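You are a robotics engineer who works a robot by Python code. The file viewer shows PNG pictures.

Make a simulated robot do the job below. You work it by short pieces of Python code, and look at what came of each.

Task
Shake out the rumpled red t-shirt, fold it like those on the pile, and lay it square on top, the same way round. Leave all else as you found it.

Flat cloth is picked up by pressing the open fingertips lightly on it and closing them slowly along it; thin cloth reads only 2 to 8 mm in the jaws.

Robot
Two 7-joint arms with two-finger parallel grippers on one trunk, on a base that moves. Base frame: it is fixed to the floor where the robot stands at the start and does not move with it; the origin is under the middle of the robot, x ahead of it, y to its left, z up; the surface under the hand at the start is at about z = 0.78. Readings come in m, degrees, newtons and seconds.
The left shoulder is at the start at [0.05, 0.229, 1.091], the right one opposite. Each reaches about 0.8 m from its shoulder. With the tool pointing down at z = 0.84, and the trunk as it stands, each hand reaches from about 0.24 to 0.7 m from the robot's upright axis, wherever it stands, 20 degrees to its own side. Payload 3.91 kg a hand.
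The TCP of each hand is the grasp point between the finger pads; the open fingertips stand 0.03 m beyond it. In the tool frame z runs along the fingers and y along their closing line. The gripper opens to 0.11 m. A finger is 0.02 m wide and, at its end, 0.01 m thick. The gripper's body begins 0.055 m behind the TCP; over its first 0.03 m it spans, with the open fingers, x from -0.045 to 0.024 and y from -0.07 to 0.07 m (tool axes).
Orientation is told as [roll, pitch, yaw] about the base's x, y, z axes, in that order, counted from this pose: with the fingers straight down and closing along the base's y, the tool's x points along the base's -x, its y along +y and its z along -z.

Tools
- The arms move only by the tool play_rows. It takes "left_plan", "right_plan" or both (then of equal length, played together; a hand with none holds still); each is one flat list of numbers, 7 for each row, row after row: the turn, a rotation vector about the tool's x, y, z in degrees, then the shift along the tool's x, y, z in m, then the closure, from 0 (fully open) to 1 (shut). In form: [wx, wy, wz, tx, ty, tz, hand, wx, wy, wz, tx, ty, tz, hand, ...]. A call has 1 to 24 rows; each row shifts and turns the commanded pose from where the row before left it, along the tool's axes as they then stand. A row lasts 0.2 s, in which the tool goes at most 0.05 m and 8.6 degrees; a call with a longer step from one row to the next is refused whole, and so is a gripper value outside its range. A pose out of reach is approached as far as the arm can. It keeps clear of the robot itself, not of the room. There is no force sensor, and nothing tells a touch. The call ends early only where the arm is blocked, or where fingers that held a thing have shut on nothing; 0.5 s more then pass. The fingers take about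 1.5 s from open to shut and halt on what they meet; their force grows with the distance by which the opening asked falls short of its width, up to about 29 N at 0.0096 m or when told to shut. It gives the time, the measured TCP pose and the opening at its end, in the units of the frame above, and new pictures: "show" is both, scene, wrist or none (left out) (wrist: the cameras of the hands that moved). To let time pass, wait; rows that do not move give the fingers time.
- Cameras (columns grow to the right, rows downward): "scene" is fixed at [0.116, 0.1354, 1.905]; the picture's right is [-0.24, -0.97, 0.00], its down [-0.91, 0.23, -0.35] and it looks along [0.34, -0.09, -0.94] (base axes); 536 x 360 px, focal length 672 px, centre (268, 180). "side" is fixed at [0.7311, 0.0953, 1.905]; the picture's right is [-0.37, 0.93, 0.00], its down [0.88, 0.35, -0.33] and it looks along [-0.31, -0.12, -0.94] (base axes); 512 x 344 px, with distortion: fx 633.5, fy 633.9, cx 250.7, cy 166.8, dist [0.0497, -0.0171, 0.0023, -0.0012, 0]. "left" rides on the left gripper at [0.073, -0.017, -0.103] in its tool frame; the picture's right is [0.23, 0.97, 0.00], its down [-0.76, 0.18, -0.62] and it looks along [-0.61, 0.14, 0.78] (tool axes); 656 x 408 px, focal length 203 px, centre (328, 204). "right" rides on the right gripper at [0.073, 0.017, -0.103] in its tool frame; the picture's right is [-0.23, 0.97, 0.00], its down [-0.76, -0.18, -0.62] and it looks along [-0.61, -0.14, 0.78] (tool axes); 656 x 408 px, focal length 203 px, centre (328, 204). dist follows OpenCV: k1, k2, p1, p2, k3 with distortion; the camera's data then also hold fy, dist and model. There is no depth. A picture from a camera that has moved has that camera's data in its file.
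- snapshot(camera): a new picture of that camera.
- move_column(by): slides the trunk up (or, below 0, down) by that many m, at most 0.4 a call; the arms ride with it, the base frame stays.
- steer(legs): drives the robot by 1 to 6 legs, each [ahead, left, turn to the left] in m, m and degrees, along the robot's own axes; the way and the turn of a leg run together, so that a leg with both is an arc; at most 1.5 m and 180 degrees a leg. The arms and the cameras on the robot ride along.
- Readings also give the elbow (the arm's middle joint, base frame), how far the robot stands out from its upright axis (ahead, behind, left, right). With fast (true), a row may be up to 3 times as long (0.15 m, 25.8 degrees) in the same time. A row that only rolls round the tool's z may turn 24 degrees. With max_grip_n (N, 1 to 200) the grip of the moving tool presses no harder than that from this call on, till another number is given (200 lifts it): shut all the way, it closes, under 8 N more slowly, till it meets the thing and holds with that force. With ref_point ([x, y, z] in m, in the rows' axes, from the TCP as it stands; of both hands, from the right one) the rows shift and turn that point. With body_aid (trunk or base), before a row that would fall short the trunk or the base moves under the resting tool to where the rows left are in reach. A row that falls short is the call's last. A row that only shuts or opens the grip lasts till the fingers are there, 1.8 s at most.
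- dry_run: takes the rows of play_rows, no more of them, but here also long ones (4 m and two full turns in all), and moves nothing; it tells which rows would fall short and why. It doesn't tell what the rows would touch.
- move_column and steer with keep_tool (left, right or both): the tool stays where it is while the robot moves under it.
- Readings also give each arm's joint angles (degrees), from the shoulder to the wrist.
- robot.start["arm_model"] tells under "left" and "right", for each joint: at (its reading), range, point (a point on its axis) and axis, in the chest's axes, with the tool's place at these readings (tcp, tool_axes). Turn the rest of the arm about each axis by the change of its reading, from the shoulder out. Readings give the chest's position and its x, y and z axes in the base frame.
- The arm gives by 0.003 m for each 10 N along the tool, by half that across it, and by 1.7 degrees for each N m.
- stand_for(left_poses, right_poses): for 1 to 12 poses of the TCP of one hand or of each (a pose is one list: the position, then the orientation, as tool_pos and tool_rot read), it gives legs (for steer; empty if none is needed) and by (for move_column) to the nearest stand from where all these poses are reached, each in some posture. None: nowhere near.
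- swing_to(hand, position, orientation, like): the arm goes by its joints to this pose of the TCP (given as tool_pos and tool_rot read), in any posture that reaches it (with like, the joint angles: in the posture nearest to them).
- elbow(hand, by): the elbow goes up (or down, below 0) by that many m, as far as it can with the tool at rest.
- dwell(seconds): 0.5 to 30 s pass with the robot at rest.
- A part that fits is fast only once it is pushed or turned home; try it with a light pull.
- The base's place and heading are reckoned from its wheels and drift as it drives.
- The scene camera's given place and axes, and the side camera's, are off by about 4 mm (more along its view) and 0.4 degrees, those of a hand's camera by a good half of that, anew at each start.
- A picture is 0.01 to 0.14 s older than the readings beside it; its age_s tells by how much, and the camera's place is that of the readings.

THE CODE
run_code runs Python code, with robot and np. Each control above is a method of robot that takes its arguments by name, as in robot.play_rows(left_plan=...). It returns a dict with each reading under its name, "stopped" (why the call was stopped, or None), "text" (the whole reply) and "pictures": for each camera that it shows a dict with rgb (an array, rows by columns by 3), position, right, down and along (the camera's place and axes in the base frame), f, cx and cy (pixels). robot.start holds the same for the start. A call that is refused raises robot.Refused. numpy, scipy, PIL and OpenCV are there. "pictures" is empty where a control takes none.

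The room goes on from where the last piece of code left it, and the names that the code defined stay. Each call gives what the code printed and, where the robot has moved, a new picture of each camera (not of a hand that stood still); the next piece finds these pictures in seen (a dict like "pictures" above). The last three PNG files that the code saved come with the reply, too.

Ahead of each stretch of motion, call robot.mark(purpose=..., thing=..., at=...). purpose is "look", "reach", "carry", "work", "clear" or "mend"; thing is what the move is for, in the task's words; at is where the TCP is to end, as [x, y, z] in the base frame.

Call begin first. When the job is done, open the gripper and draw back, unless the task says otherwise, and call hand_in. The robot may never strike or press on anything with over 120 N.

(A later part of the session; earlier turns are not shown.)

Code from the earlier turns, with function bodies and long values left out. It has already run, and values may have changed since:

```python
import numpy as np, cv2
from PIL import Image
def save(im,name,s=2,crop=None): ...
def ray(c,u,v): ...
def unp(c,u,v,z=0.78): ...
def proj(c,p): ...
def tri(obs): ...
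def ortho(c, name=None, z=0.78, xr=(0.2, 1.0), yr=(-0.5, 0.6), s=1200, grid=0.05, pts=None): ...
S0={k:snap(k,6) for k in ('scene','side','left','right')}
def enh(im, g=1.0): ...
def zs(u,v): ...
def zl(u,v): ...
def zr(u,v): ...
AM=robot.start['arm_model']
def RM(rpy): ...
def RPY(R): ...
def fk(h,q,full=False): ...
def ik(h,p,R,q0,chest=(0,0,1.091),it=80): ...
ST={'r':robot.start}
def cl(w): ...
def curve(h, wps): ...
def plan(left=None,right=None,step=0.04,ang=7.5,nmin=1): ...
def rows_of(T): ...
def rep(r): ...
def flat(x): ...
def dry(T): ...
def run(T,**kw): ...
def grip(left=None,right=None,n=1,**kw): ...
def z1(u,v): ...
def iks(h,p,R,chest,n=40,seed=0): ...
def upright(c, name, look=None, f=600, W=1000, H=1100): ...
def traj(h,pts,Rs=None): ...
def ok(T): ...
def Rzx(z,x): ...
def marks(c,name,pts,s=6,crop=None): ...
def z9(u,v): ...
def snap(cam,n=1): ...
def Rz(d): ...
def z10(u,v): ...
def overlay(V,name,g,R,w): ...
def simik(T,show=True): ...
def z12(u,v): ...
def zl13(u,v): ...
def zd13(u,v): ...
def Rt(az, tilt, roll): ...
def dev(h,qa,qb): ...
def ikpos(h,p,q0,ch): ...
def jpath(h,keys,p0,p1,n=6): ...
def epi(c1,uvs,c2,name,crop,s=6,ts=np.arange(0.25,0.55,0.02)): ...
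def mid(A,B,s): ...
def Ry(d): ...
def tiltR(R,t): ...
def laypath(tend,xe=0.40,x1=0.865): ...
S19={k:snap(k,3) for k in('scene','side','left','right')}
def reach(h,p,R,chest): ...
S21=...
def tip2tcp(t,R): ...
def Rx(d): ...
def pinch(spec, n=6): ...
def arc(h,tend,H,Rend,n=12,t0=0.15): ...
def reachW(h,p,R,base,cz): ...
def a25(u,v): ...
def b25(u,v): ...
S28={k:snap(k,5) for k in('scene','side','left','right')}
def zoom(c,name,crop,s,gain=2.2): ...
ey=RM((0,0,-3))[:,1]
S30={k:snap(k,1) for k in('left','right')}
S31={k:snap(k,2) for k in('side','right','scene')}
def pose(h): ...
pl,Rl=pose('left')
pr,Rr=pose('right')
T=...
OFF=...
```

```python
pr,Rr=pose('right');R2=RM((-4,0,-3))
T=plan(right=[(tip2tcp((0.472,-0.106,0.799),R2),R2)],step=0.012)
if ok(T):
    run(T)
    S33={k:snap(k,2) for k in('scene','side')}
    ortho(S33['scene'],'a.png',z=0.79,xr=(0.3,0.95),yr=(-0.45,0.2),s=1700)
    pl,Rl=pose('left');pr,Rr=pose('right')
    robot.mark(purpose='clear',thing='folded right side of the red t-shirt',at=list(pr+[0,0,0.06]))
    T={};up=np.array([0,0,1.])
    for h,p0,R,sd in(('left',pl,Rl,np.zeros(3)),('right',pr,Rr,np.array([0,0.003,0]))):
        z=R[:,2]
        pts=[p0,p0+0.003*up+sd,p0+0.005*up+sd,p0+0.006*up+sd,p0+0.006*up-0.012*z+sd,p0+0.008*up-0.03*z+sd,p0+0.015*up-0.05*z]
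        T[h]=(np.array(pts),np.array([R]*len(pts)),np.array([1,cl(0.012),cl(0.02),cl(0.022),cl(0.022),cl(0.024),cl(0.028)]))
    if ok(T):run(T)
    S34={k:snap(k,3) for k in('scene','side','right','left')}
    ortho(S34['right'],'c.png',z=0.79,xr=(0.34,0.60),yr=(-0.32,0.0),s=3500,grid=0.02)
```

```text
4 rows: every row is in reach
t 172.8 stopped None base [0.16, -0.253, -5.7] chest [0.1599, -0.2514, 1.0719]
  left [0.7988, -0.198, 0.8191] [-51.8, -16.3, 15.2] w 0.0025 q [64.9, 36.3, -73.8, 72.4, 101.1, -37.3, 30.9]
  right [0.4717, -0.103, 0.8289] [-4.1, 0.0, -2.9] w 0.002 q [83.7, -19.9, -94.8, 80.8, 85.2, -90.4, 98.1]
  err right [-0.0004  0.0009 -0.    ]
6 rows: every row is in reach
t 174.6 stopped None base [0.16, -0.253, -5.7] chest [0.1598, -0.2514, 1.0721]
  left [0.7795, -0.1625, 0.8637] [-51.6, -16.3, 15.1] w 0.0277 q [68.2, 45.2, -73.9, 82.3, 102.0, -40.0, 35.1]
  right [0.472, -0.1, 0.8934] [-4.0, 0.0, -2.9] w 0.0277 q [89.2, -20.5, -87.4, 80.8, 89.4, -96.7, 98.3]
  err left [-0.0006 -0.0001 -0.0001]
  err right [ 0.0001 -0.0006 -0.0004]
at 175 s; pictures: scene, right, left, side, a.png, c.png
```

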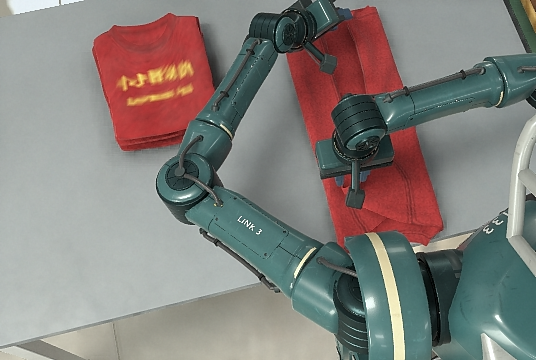

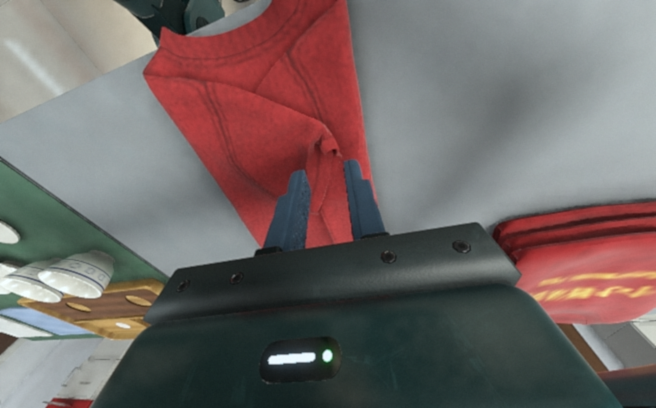

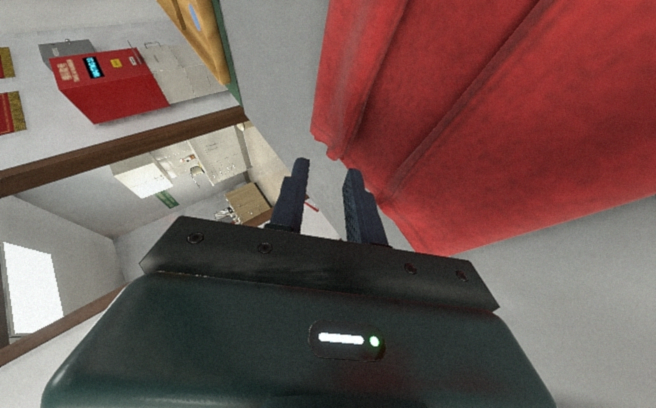

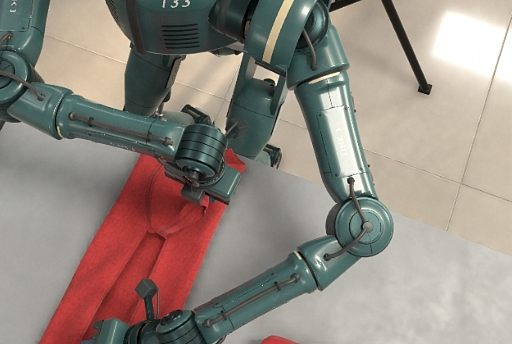

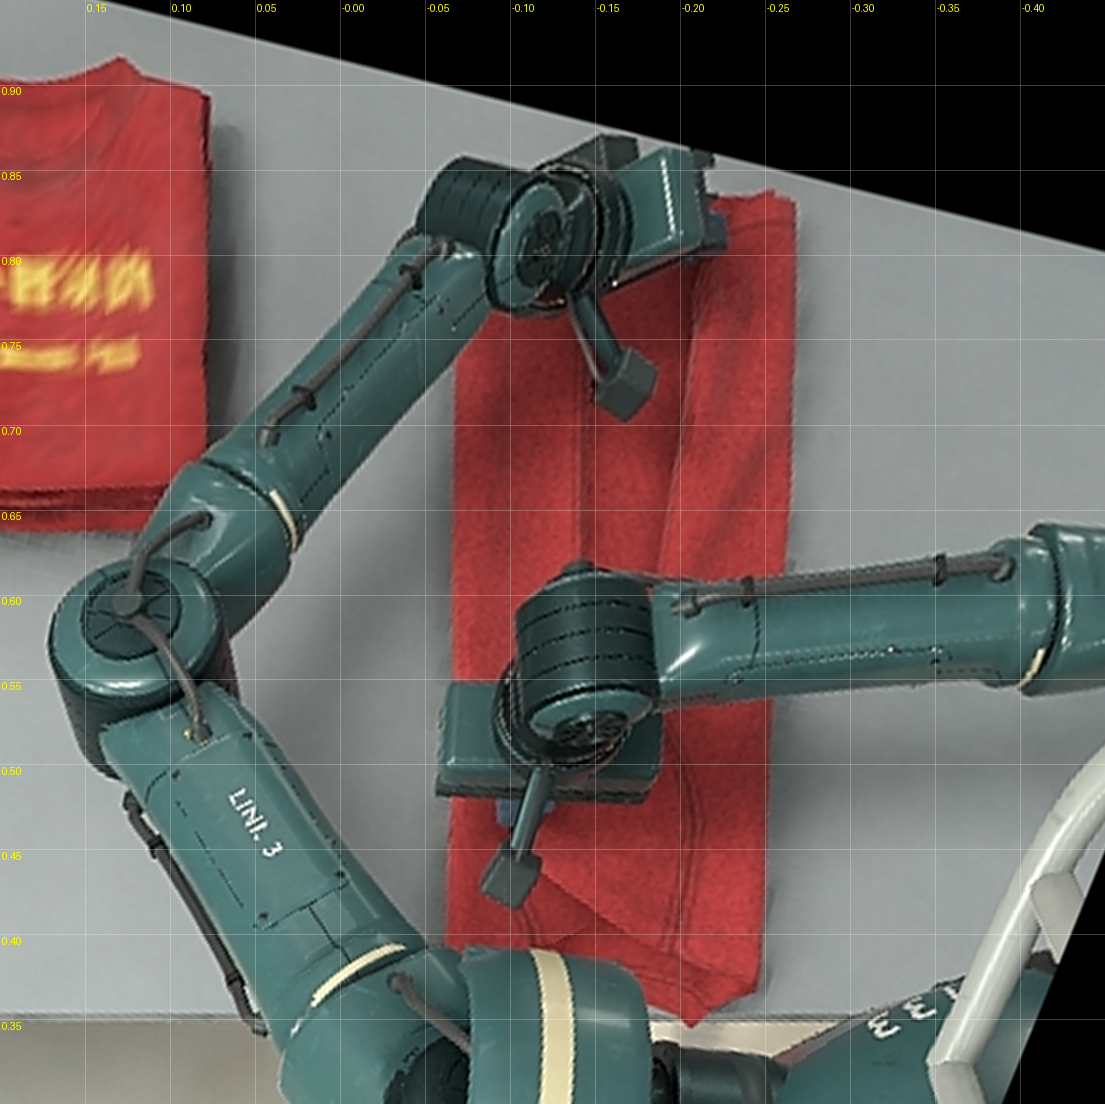

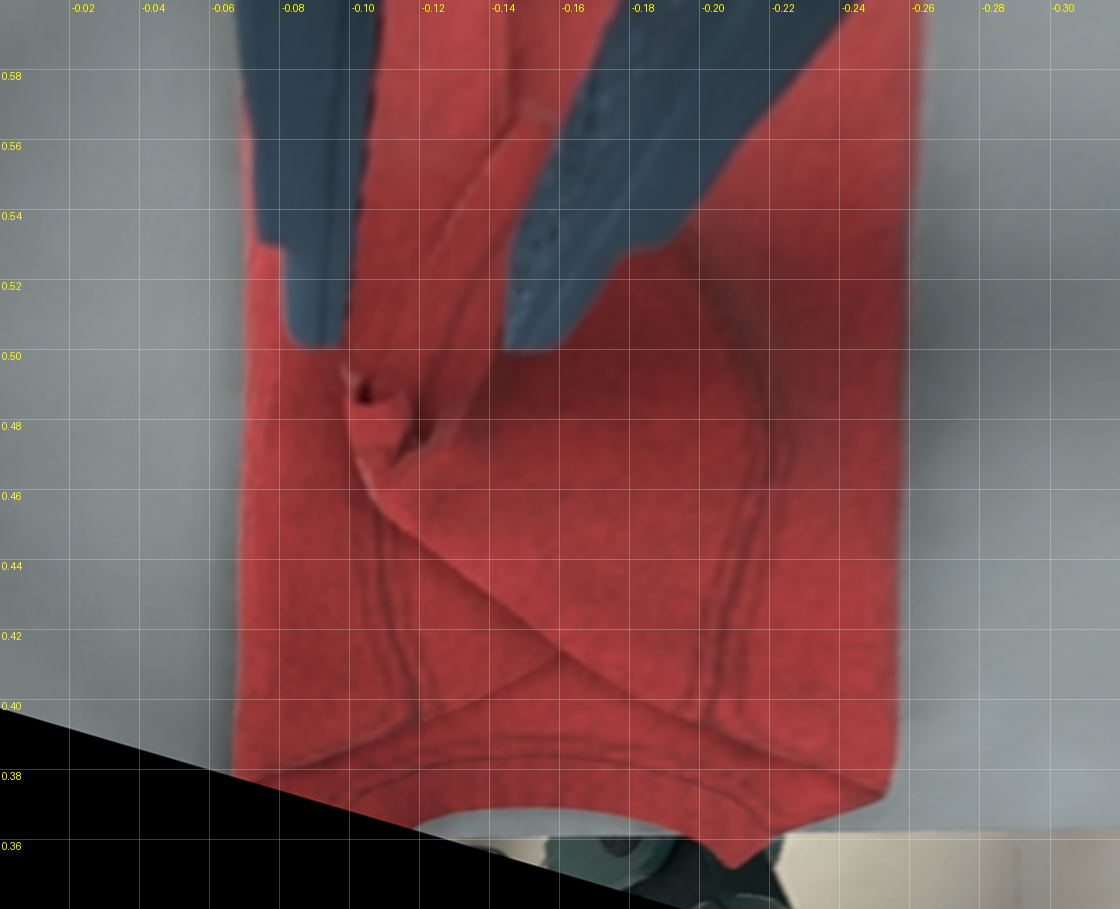

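```python
HD=-2.5
def Rh(sg,inw,fw):
    # closing along x, camera outward; inw: lean pointing inward; fw: lean pointing ahead
    return Rz(HD)@Ry(-fw)@Rx(-sg*inw)@RM((0,0,-90*sg))
print(Rh(1,20,5)[:,2],Rh(1,20,5)[:,0])
def yc(x):return -0.159+np.tan(np.radians(HD))*(x-0.37)
def P6(t,R):return [float(v) for v in list(tip2tcp(t,R))+list(RPY(R))]
for inw,fe in [(20,0),(30,0),(20,-10),(30,-10)]:
    L={}
    for h,sg in(('left',1),('right',-1)):
        L[h]=[P6((0.383,yc(0.38)+sg*0.072,0.785),Rh(sg,inw,4)),P6((0.55,yc(0.55)+sg*0.072,0.88),Rh(sg,inw,0)),P6((0.803,yc(0.8)+sg*0.072,0.80),Rh(sg,inw,fe))]
    r=robot.stand_for(left_poses=L['left'],right_poses=L['right']);print(inw,fe,r['text'][:300])
print('chest front',[(unp(S21['side'],268,102,z)-[0.1676,-0.0423,0]).round(3) for z in(0.8,0.85,0.9,0.95,1.0)])
c=dict(S28['side']);
print(tri([(dict(S21['side'],position=S21['side']['position']-np.array([0.1676,-0.0423,1.0743])),268,102),(dict(S0['side'],position=S0['side']['position']-np.array([0,0,1.0914])),325,22)]))
```

```text
[ 0.06690295 -0.34526703 -0.93611681] [ 0.07076946  0.93749799 -0.34071865]
20 0 legs: None
by: None
30 0 legs: None
by: None
20 -10 legs: None
by: None
30 -10 legs: None
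by: None
chest front [array([ 0.074, -0.024,  0.8  ]), array([ 0.096, -0.017,  0.85 ]), array([ 0.118, -0.009,  0.9  ]), array([ 0.141, -0.002,  0.95 ]), array([0.163, 0.005, 1.   ])]
(array([ 0.14388133, -0.00178637, -0.11595601]), [0.0011, 0.0011])
at 175 s; pictures: scene, side
```

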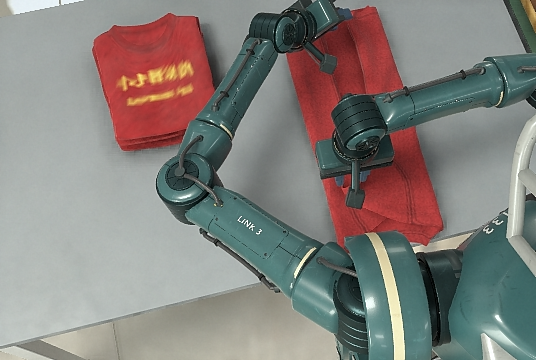

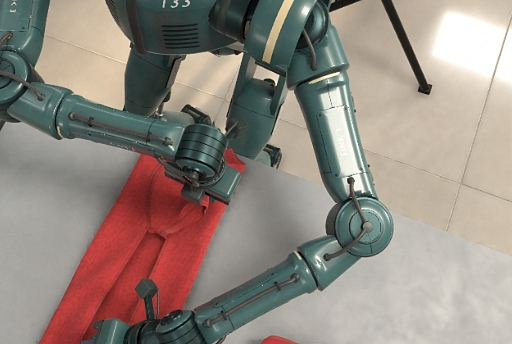

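```python
for name,x,z,fw in [('start',0.383,0.785,4),('mid',0.6,0.87,0),('end',0.803,0.80,0),('end',0.803,0.80,-12)]:
  for inw in(12,22):
    L={h:[P6((x,yc(x)+sg*0.075,z),Rh(sg,inw,fw))] for h,sg in(('left',1),('right',-1))}
    r=robot.stand_for(left_poses=L['left'],right_poses=L['right']);print(name,fw,inw,r['text'].replace('\n',' '))
for base in[(0.10,-0.16,HD),(0.22,-0.165,HD)]:
  for x,z,fw in([(0.383,0.785,4),(0.65,0.87,0)] if base[0]<0.15 else [(0.803,0.8,0),(0.803,0.8,-12)]):
    print(base,x,fw,reachW('left',tip2tcp((x,yc(x)+0.075,z),Rh(1,18,fw)),Rh(1,18,fw),base,1.072))
```

```text
start 4 12 legs: [] by: 0.2
start 4 22 legs: [] by: 0.1
mid 0 12 legs: [] by: 0.0
mid 0 22 legs: [] by: 0.0
end 0 12 legs: [[0.975, 0.3, 0.0]] by: 0.0
end 0 22 legs: [[0.975, 0.3, 0.0]] by: 0.0
end -12 12 legs: [[0.975, 0.3, 0.0]] by: 0.0
end -12 22 legs: [[0.975, 0.3, 0.0]] by: 0.0
(0.1, -0.16, -2.5) 0.383 4 (array([  91.,   48., -111.,  141.,   68.,  -59.,    7.]), 0.002)
(0.1, -0.16, -2.5) 0.65 0 (array([ 92.,  29., -91.,  77., 104., -77., -44.]), 0.0)
(0.22, -0.165, -2.5) 0.803 0 (array([ 85.,  24., -93.,  64., 102., -72., -52.]), 0.0)
(0.22, -0.165, -2.5) 0.803 -12 (array([ 83.,  14., -90.,  43., 108., -86., -61.]), 0.0)
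at 175 s; pictures: scene, side
```

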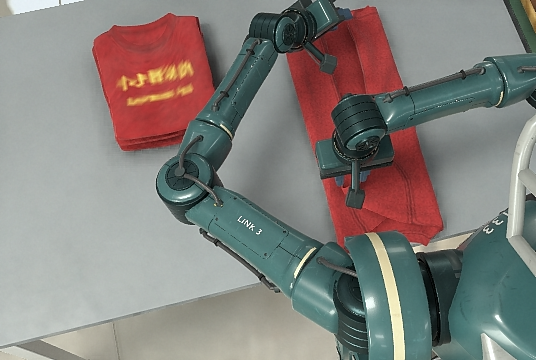

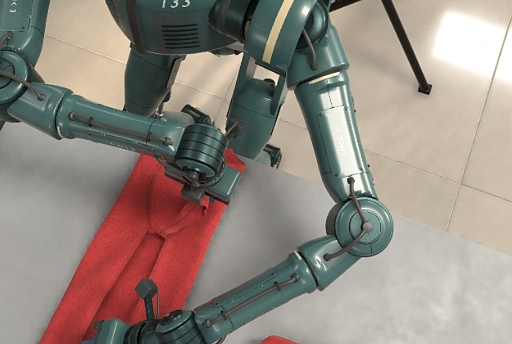

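```python
import inspect
c=snap('scene',3); d=snap('side',3)
save(c['rgb'],'a_scene.png',2)
save(d['rgb'],'a_side.png',2)
```

```text
at 175 s; pictures: a_scene.png, a_side.png
```

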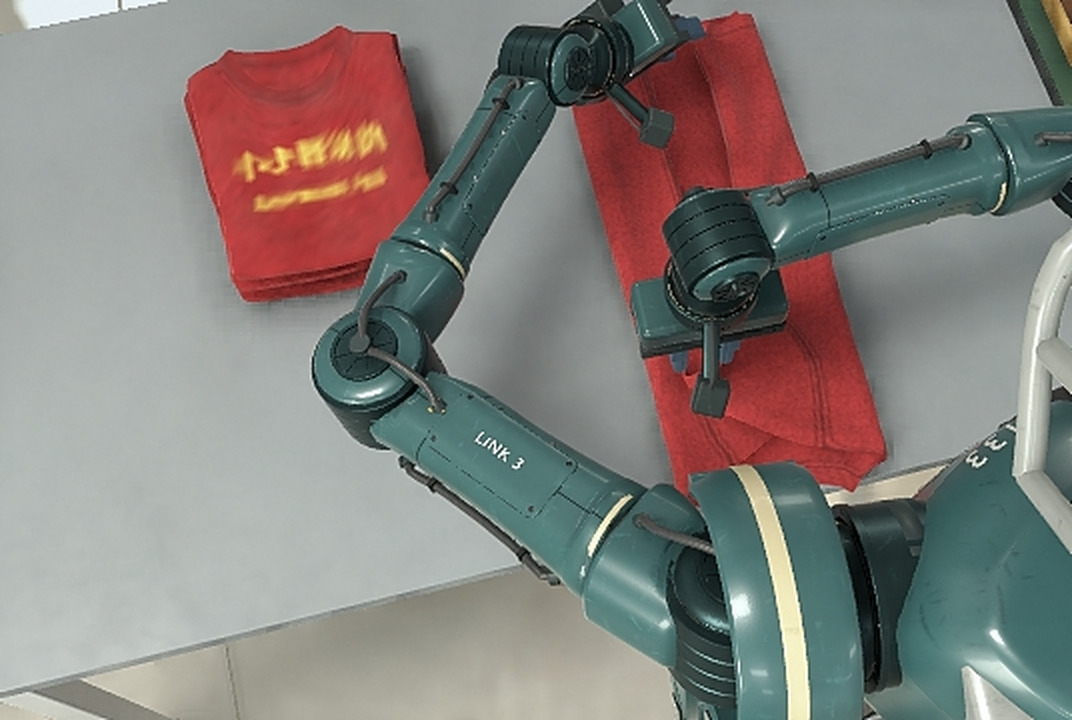

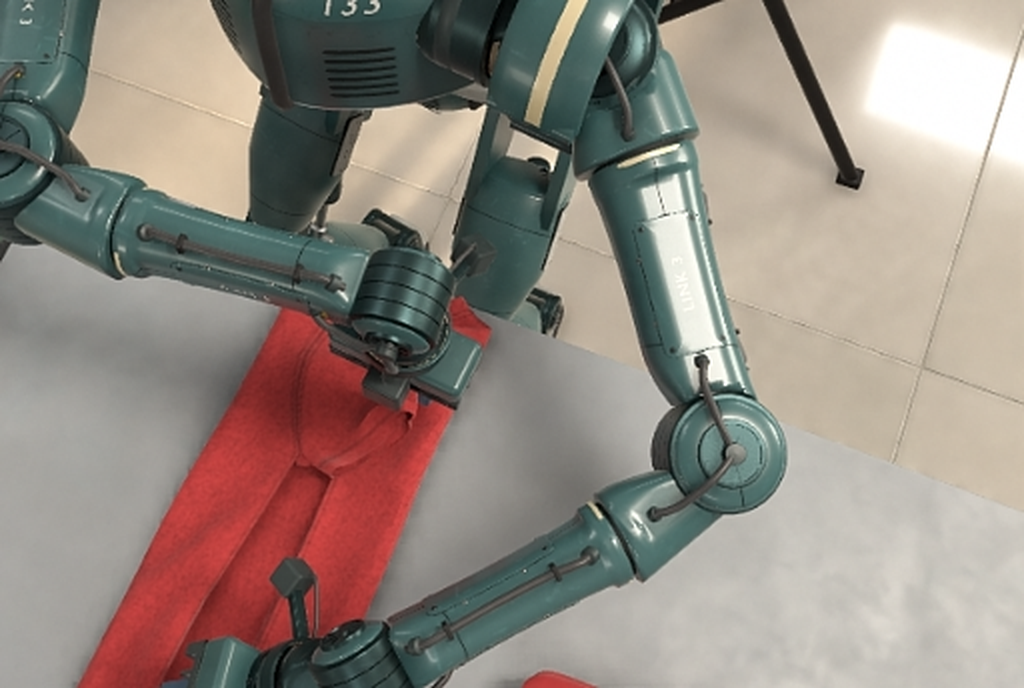

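```python
l=snap('left',2); r_=snap('right',2)
save(l['rgb'],'a_l.png',2); save(r_['rgb'],'a_r.png',2)
save(S19['scene']['rgb'],'a_pile.png',5,(70,0,250,170)) 
print(ST['r']['text'][:1800])
```

```text
t: 174.6
left_tool_pos: [0.7795, -0.1625, 0.8637]
left_tool_rot: [-51.6, -16.3, 15.1]
left_grip_width: 0.0277
left_joint angles: [68.2, 45.2, -73.9, 82.3, 102.0, -40.0, 35.1]
left_elbow: [0.4701, 0.155, 0.9909]
right_tool_pos: [0.472, -0.1, 0.8934]
right_tool_rot: [-4.0, 0.0, -2.9]
right_grip_width: 0.0277
right_joint angles: [89.2, -20.5, -87.4, 80.8, 89.4, -96.7, 98.3]
right_elbow: [0.4811, -0.387, 1.0688]
left joints allow a turn about the tool's z of: [200.0, -170.0]
right joints allow a turn about the tool's z of: [70.0, -270.0]
trunk travel left (down, up): [-0.292, 0.211]
robot x, y, heading: [0.16, -0.253, -5.7]
stands out: [0.63, 0.3, 0.5, 0.3]
chest position: [0.1598, -0.2514, 1.0721]
chest axes: [[0.9948, -0.1017, 0.0], [0.1017, 0.9948, 0.0], [0.0, 0.0, 1.0]]
at 175 s; pictures: a_l.png, a_r.png, a_pile.png
```

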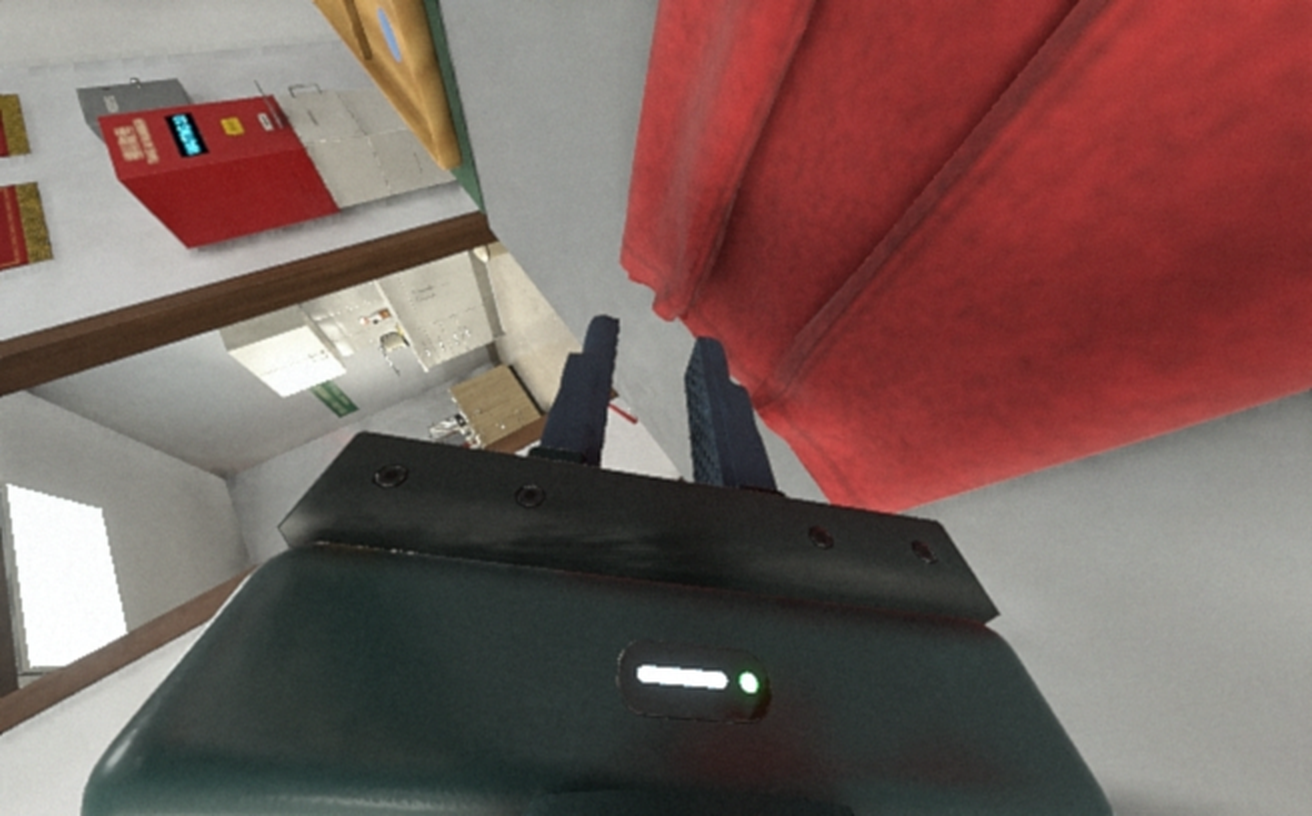

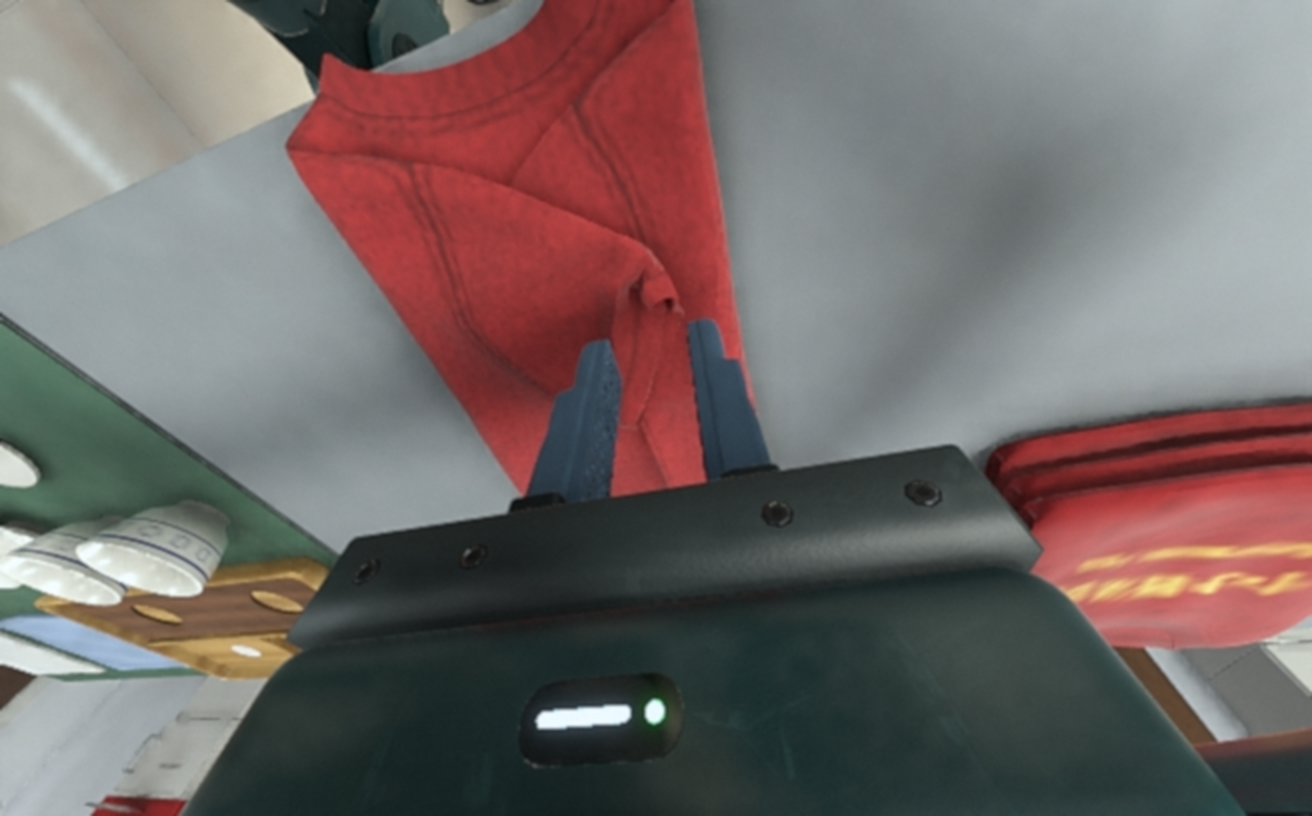

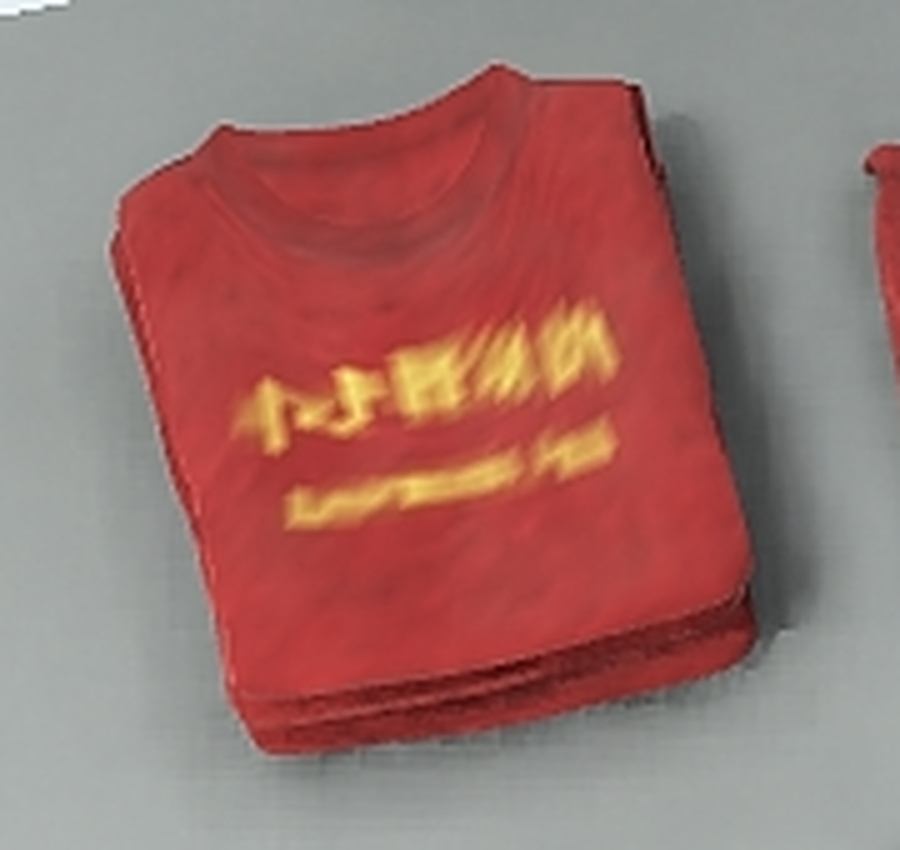

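```python
ortho(r_,'a_or.png',z=0.784,xr=(0.32,0.62),yr=(-0.32,0.0),s=3000,grid=0.02)
ortho(d,'a_os.png',z=0.784,xr=(0.32,0.9),yr=(-0.35,0.05),s=1800,grid=0.05)
for h in('left','right'):print(AM[h]['range'])
for bx in(0.14,0.16,0.18,0.20,0.22):
  for cz in(1.07,1.12,1.17,1.22):
    o=[]
    for h,sg in(('left',1),('right',-1)):
        R=Rh(sg,20,4);p=tip2tcp([0.385,yc(0.385)+sg*0.075,0.783],R)
        o.append(reachW(h,p,R,(bx,yc(bx),HD),cz))
    R=Rh(1,20,20);p=tip2tcp([0.803,yc(0.803)+0.075,0.80],R)
    o.append(reachW('left',p,R,(bx,yc(bx),HD),cz))
    print(bx,cz,o[0],o[2])
```

```text
[[-66.0, 170.0], [-23.0, 147.0], [-147.0, 147.0], [2.0, 144.0], [-164.0, 164.0], [-115.0, 115.0], [-172.0, 172.0]]
[[-66.0, 170.0], [-23.0, 147.0], [-147.0, 147.0], [2.0, 144.0], [-164.0, 164.0], [-115.0, 115.0], [-172.0, 172.0]]
0.14 1.07 (array([  85.,   48., -109.,  141.,   60.,  -63.,   14.]), 0.051) (array([ 85.,  21., -95.,  59.,  94., -54., -57.]), 0.0)
0.14 1.12 (array([  83.,   44., -119.,  141.,   48.,  -56.,   18.]), 0.012) (array([ 80.,  19., -96.,  55.,  93., -49., -59.]), 0.0)
0.14 1.17 (array([  76.,   42., -123.,  136.,   39.,  -52.,   19.]), 0.0) (array([ 75.,  16., -96.,  48.,  94., -45., -64.]), 0.0)
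0.14 1.22 (array([  70.,   40., -125.,  128.,   33.,  -48.,   20.]), 0.0) (array([ 69.,  11., -95.,  38.,  96., -42., -72.]), 0.0)
0.16 1.07 (array([  84.,   48., -110.,  141.,   56.,  -64.,   18.]), 0.081) (array([ 85.,  24., -97.,  67.,  92., -52., -51.]), 0.0)
0.16 1.12 (array([  77.,   45., -117.,  141.,   44.,  -61.,   19.]), 0.037) (array([ 81.,  22., -98.,  63.,  91., -48., -53.]), 0.0)
0.16 1.17 (array([  75.,   41., -125.,  139.,   35.,  -55.,   23.]), 0.0) (array([ 76.,  20., -99.,  57.,  91., -43., -57.]), 0.0)
0.16 1.22 (array([  68.,   39., -127.,  131.,   28.,  -50.,   23.]), 0.0) (array([ 70.,  16., -99.,  49.,  92., -40., -63.]), 0.0)
0.18 1.07 (array([  83.,   48., -112.,  141.,   53.,  -66.,   22.]), 0.11) (array([ 87.,  27., -99.,  74.,  90., -51., -46.]), 0.0)
0.18 1.12 (array([  76.,   45., -118.,  141.,   40.,  -63.,   23.]), 0.062) (array([  82.,   25., -101.,   71.,   88.,  -46.,  -48.]), 0.0)
0.18 1.17 (array([  70.,   42., -123.,  141.,   31.,  -59.,   24.]), 0.002) (array([  77.,   23., -102.,   65.,   88.,  -42.,  -50.]), 0.0)
0.18 1.22 (array([  67.,   39., -128.,  133.,   24.,  -53.,   27.]), 0.0) (array([  72.,   20., -102.,   58.,   89.,  -37.,  -55.]), 0.0)
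0.2 1.07 (array([  83.,   49., -114.,  141.,   49.,  -68.,   25.]), 0.141) (array([  88.,   30., -100.,   80.,   87.,  -50.,  -42.]), 0.0)
0.2 1.12 (array([  74.,   44., -121.,  141.,   35.,  -66.,   27.]), 0.086) (array([  83.,   28., -103.,   77.,   85.,  -45.,  -42.]), 0.0)
0.2 1.17 (array([  71.,   40., -128.,  141.,   26.,  -60.,   30.]), 0.02) (array([  78.,   26., -104.,   72.,   84.,  -40.,  -44.]), 0.0)
0.2 1.22 (array([  65.,   38., -130.,  135.,   19.,  -56.,   30.]), 0.0) (array([  73.,   22., -106.,   65.,   85.,  -36.,  -48.]), 0.0)
0.22 1.07 (array([  82.,   49., -116.,  141.,   44.,  -70.,   28.]), 0.172) (array([  89.,   32., -102.,   86.,   85.,  -50.,  -37.]), 0.0)
0.22 1.12 (array([  73.,   43., -123.,  141.,   30.,  -68.,   30.]), 0.108) (array([  84.,   30., -104.,   83.,   82.,  -44.,  -37.]), 0.0)
0.22 1.17 (array([  66.,   40., -127.,  141.,   22.,  -64.,   31.]), 0.037) (array([  80.,   28., -107.,   78.,   80.,  -39.,  -38.]), 0.0)
0.22 1.22 (array([  63.,   37., -132.,  137.,   15.,  -58.,   33.]), 0.0) (array([  74.,   25., -108.,   72.,   80.,  -34.,  -41.]), 0.0)
at 175 s; pictures: a_or.png, a_os.png
```

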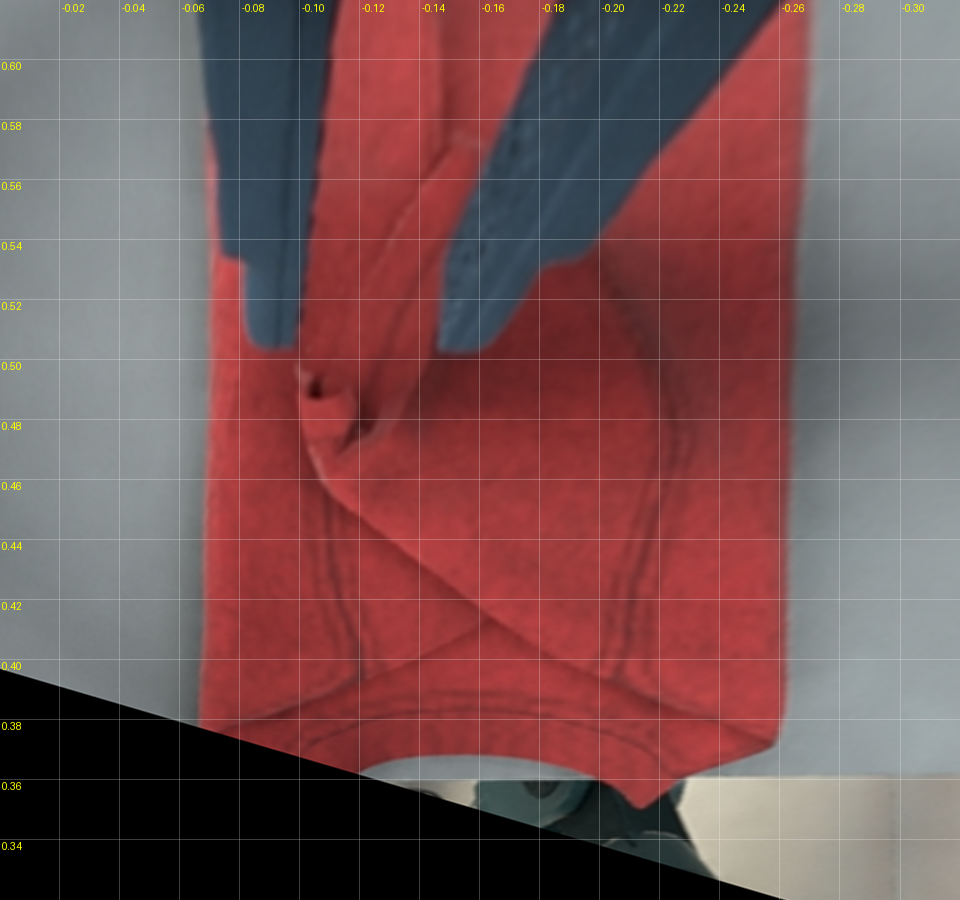

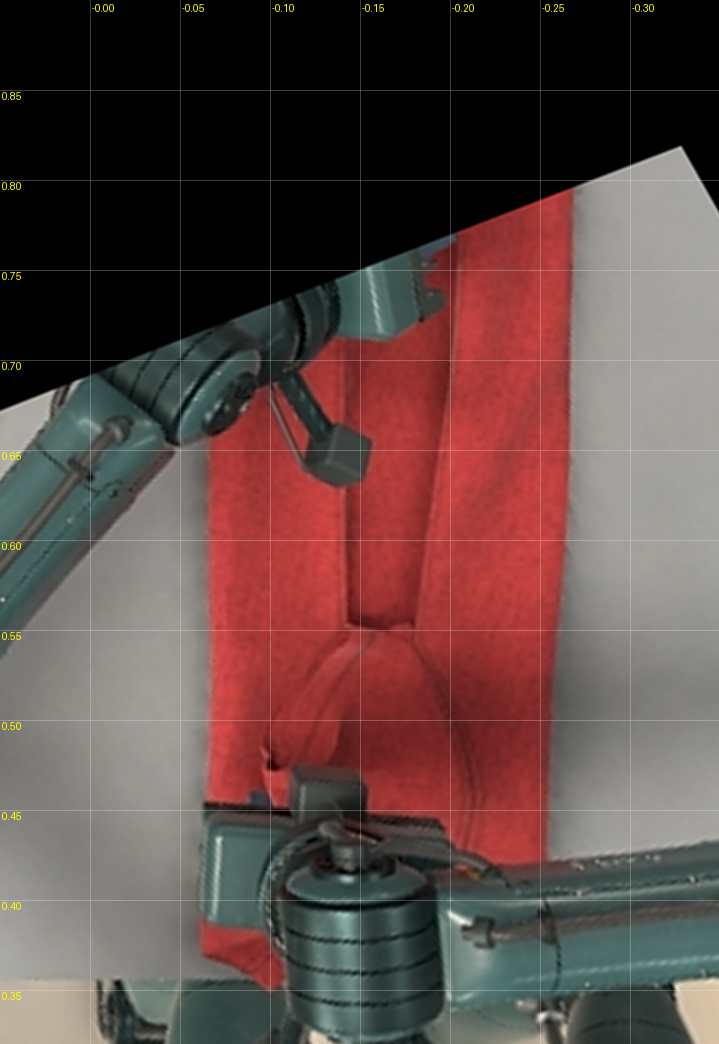

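```python
for bx in(0.09,0.11,0.13):
  for cz in(1.12,1.15,1.18):
    for inw in(6,12):
        R=Rh(1,inw,3);p=tip2tcp([0.383,yc(0.383)+0.076,0.783],R)
        print(bx,cz,inw,reachW('left',p,R,(bx,yc(bx),HD),cz))
print()
for bx in(0.20,0.22):
  for cz in(1.12,1.15,1.18):
    for fw in(0,-8,-15):
        R=Rh(1,10,fw);p=tip2tcp([0.803,yc(0.803)+0.076,0.80],R)
        print(bx,cz,fw,reachW('left',p,R,(bx,yc(bx),HD),cz))
```

```text
0.09 1.12 6 (array([  89.,   32., -116.,  131.,   66.,  -66.,   14.]), 0.0)
0.09 1.12 12 (array([  87.,   38., -116.,  133.,   63.,  -61.,   11.]), 0.0)
0.09 1.15 6 (array([  85.,   31., -119.,  128.,   61.,  -64.,   15.]), 0.0)
0.09 1.15 12 (array([  84.,   36., -119.,  130.,   58.,  -58.,   12.]), 0.0)
0.09 1.18 6 (array([  82.,   29., -121.,  125.,   57.,  -61.,   15.]), 0.0)
0.09 1.18 12 (array([  80.,   35., -121.,  126.,   54.,  -56.,   12.]), 0.0)
0.11 1.12 6 (array([  88.,   31., -117.,  135.,   64.,  -67.,   19.]), 0.0)
0.11 1.12 12 (array([  87.,   37., -117.,  136.,   60.,  -62.,   16.]), 0.0)
0.11 1.15 6 (array([  85.,   30., -120.,  132.,   59.,  -65.,   19.]), 0.0)
0.11 1.15 12 (array([  83.,   36., -120.,  133.,   55.,  -59.,   16.]), 0.0)
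0.11 1.18 6 (array([  81.,   29., -123.,  128.,   54.,  -62.,   20.]), 0.0)
0.11 1.18 12 (array([  79.,   35., -122.,  129.,   50.,  -57.,   17.]), 0.0)
0.13 1.12 6 (array([  88.,   30., -118.,  138.,   61.,  -68.,   23.]), 0.0)
0.13 1.12 12 (array([  86.,   36., -118.,  139.,   57.,  -63.,   20.]), 0.0)
0.13 1.15 6 (array([  84.,   29., -121.,  135.,   56.,  -66.,   24.]), 0.0)
0.13 1.15 12 (array([  82.,   35., -121.,  136.,   51.,  -61.,   21.]), 0.0)
0.13 1.18 6 (array([  80.,   28., -124.,  131.,   51.,  -64.,   24.]), 0.0)
0.13 1.18 12 (array([  79.,   34., -124.,  132.,   46.,  -59.,   21.]), 0.0)

0.2 1.12 0 (array([ 82.,  12., -97.,  49.,  98., -73., -55.]), 0.0)
0.2 1.12 -8 (array([ 81.,   3., -95.,  29., 103., -82., -65.]), 0.0)
0.2 1.12 -15 (array([ 81.,  -1., -97.,  20., 108., -88., -69.]), 0.013)
0.2 1.15 0 (array([ 79.,  11., -98.,  46.,  98., -70., -57.]), 0.0)
0.2 1.15 -8 (array([ 78.,  -0., -95.,  21., 103., -81., -69.]), 0.0)
0.2 1.15 -15 (array([ 78.,  -1., -97.,  20., 108., -85., -70.]), 0.018)
0.2 1.18 0 (array([ 76.,   9., -98.,  41.,  97., -68., -59.]), 0.0)
0.2 1.18 -8 (array([ 74.,  -7., -95.,   8., 103., -79., -77.]), 0.002)
0.2 1.18 -15 (array([ 75.,  -1., -98.,  20., 107., -82., -70.]), 0.024)
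0.22 1.12 0 (array([ 83.,  16., -98.,  58.,  97., -71., -50.]), 0.0)
0.22 1.12 -8 (array([ 81.,  10., -96.,  43., 102., -80., -58.]), 0.0)
0.22 1.12 -15 (array([ 80.,  -1., -94.,  20., 105., -90., -69.]), 0.0)
0.22 1.15 0 (array([ 80.,  15., -99.,  55.,  96., -69., -51.]), 0.0)
0.22 1.15 -8 (array([ 78.,   8., -96.,  39., 102., -78., -60.]), 0.0)
0.22 1.15 -15 (array([ 77.,  -7., -93.,   8., 103., -88., -75.]), 0.002)
0.22 1.18 0 (array([ 77.,  13., -99.,  52.,  96., -66., -53.]), 0.0)
0.22 1.18 -8 (array([ 75.,   5., -97.,  34., 101., -76., -63.]), 0.0)
0.22 1.18 -15 (array([ 74., -11., -96.,   5., 106., -86., -80.]), 0.008)
at 175 s; pictures: none, as the robot has not moved
```

```python
robot.mark(purpose='reach',thing='shoulders of the red t-shirt',at=[0.383,-0.236,0.85])
r=robot.move_column(by=0.06);rep(r)
def legto(x,y,hd):
    b=ST['r']['robot x, y, heading'];a=np.radians(b[2]);dth=np.radians(hd-b[2])
    d=np.array([x-b[0],y-b[1]]);am=a+dth/2
    k=1 if abs(dth)<1e-6 else (dth/2)/np.sin(dth/2)
    return [float(k*(np.cos(am)*d[0]+np.sin(am)*d[1])),float(k*(-np.sin(am)*d[0]+np.cos(am)*d[1])),float(hd-b[2])]
lg=legto(0.11,-0.151,HD);print(lg)
r=robot.steer(legs=[lg]);rep(r)
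```

```text
t 175.9 stopped None base [0.16, -0.253, -5.7] chest [0.1599, -0.2513, 1.1313]
  left [0.7799, -0.1627, 0.9226] [-51.6, -16.3, 15.1] w 0.0277 q [68.7, 45.3, -74.7, 82.3, 102.5, -39.7, 35.0]
  right [0.4724, -0.0996, 0.9527] [-4.1, 0.0, -2.9] w 0.0277 q [90.2, -20.5, -88.1, 80.7, 90.5, -95.8, 98.3]
[-0.05717220885640812, 0.09817684719936427, 3.2]
t 177.7 stopped None base [0.1108, -0.1458, -2.9] chest [0.1103, -0.1471, 1.1312]
  left [0.7249, -0.0248, 0.9232] [-51.6, -16.3, 18.2] w 0.0277 q [68.8, 45.3, -74.7, 82.3, 102.4, -39.7, 35.0]
  right [0.4141, 0.0214, 0.9532] [-4.0, 0.0, 0.2] w 0.0277 q [90.2, -20.5, -88.1, 80.7, 90.5, -95.9, 98.3]
at 178 s; pictures: scene, right, left, side
```

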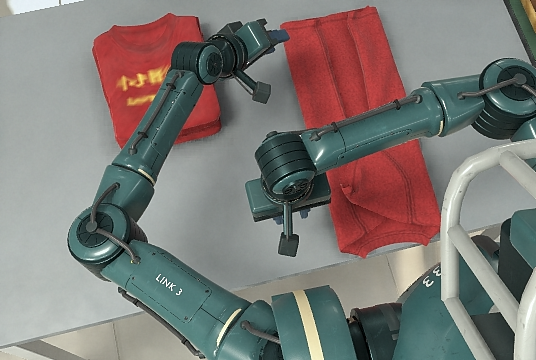

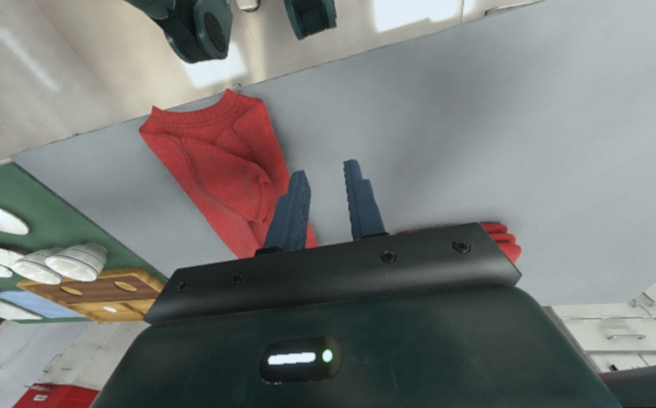

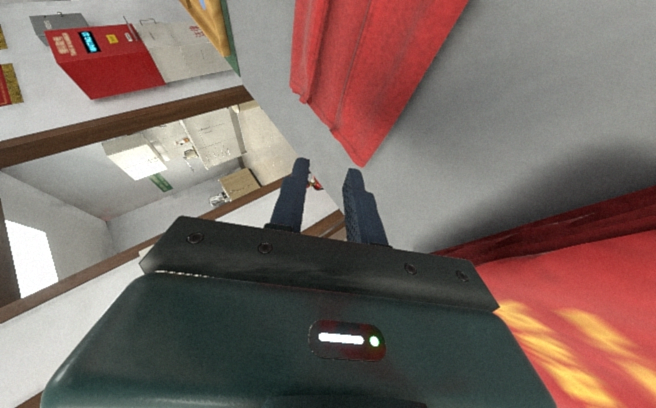

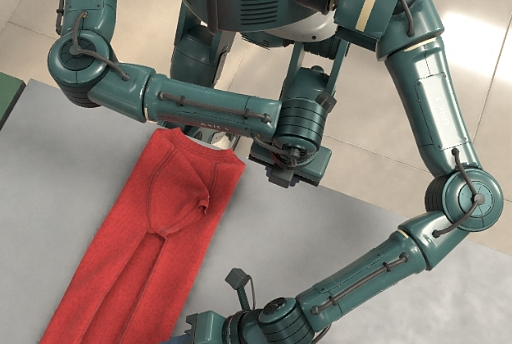

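```python
S40={k:snap(k,3) for k in('scene','side','left','right')}
A=ortho(S40['scene'],None,z=0.784,xr=(0.32,0.9),yr=(-0.32,-0.02),s=1800,grid=0.05)
B=ortho(S40['side'],None,z=0.784,xr=(0.32,0.9),yr=(-0.32,-0.02),s=1800,grid=0.05)
C=ortho(S40['right'],None,z=0.784,xr=(0.32,0.9),yr=(-0.32,-0.02),s=1800,grid=0.05)
Image.fromarray(np.hstack([np.array(A),np.array(B),np.array(C)])).save('a_o.png')
RL=Rh(1,6,3);RR=Rh(-1,6,3)
pl=tip2tcp([0.384,-0.087,0.815],RL);pr=tip2tcp([0.380,-0.238,0.815],RR)
p0l,R0l=pose('left');p0r,R0r=pose('right')
T=plan(left=[([0.56,-0.03,0.915],mid(R0l,RL,0.5),cl(0.036)),([0.41,-0.075,0.885],mid(R0l,RL,0.92),cl(0.042)),(pl,RL,cl(0.042))],
       right=[([0.40,-0.14,0.925],mid(R0r,RR,0.5),cl(0.036)),([0.383,-0.23,0.885],mid(R0r,RR,0.92),cl(0.042)),(pr,RR,cl(0.042))])
print(ok(T));simik(T)
print(np.linalg.norm(T['left'][0]-T['right'][0],axis=1).round(3))
```

```text
15 rows: every row is in reach
True
left (array([ 70.,  41., -75.,  79., 103., -41.,  33.]), 0.0)
left (array([ 70.,  45., -76.,  87., 102., -47.,  25.]), 0.0)
left (array([ 71.,  48., -77.,  95., 100., -52.,  18.]), 0.0)
left (array([ 73.,  50., -79., 103.,  97., -57.,  12.]), 0.0)
left (array([ 75.,  51., -82., 111.,  93., -63.,   8.]), 0.0)
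left (array([ 77.,  50., -85., 122.,  86., -67.,   9.]), 0.0)
left (array([ 78.,  45., -89., 130.,  79., -73.,  11.]), 0.0)
left (array([ 79.,  37., -95., 134.,  73., -79.,  11.]), 0.0)
left (array([  76.,   32., -100.,  134.,   65.,  -80.,   11.]), 0.0)
right (array([ 90., -18., -88.,  83.,  91., -96., 101.]), 0.0)
right (array([ 90.,  -8., -89.,  97.,  89., -95.,  93.]), 0.0)
right (array([ 89.,   1., -90., 108.,  87., -93.,  84.]), 0.0)
right (array([ 88.,   9., -91., 118.,  85., -92.,  73.]), 0.0)
right (array([ 88.,  16., -92., 125.,  83., -90.,  62.]), 0.0)
right (array([ 87.,  25., -94., 132.,  79., -87.,  49.]), 0.0)
right (array([ 86.,  32., -97., 137.,  76., -84.,  35.]), 0.0)
right (array([  84.,   37., -101.,  139.,   71.,  -80.,   22.]), 0.0)
right (array([  81.,   38., -105.,  138.,   65.,  -77.,   15.]), 0.0)
[0.316 0.291 0.27  0.25  0.233 0.219 0.208 0.198 0.189 0.179 0.17  0.164
 0.16  0.158 0.157 0.157]
at 178 s; pictures: scene, side, a_o.png
```

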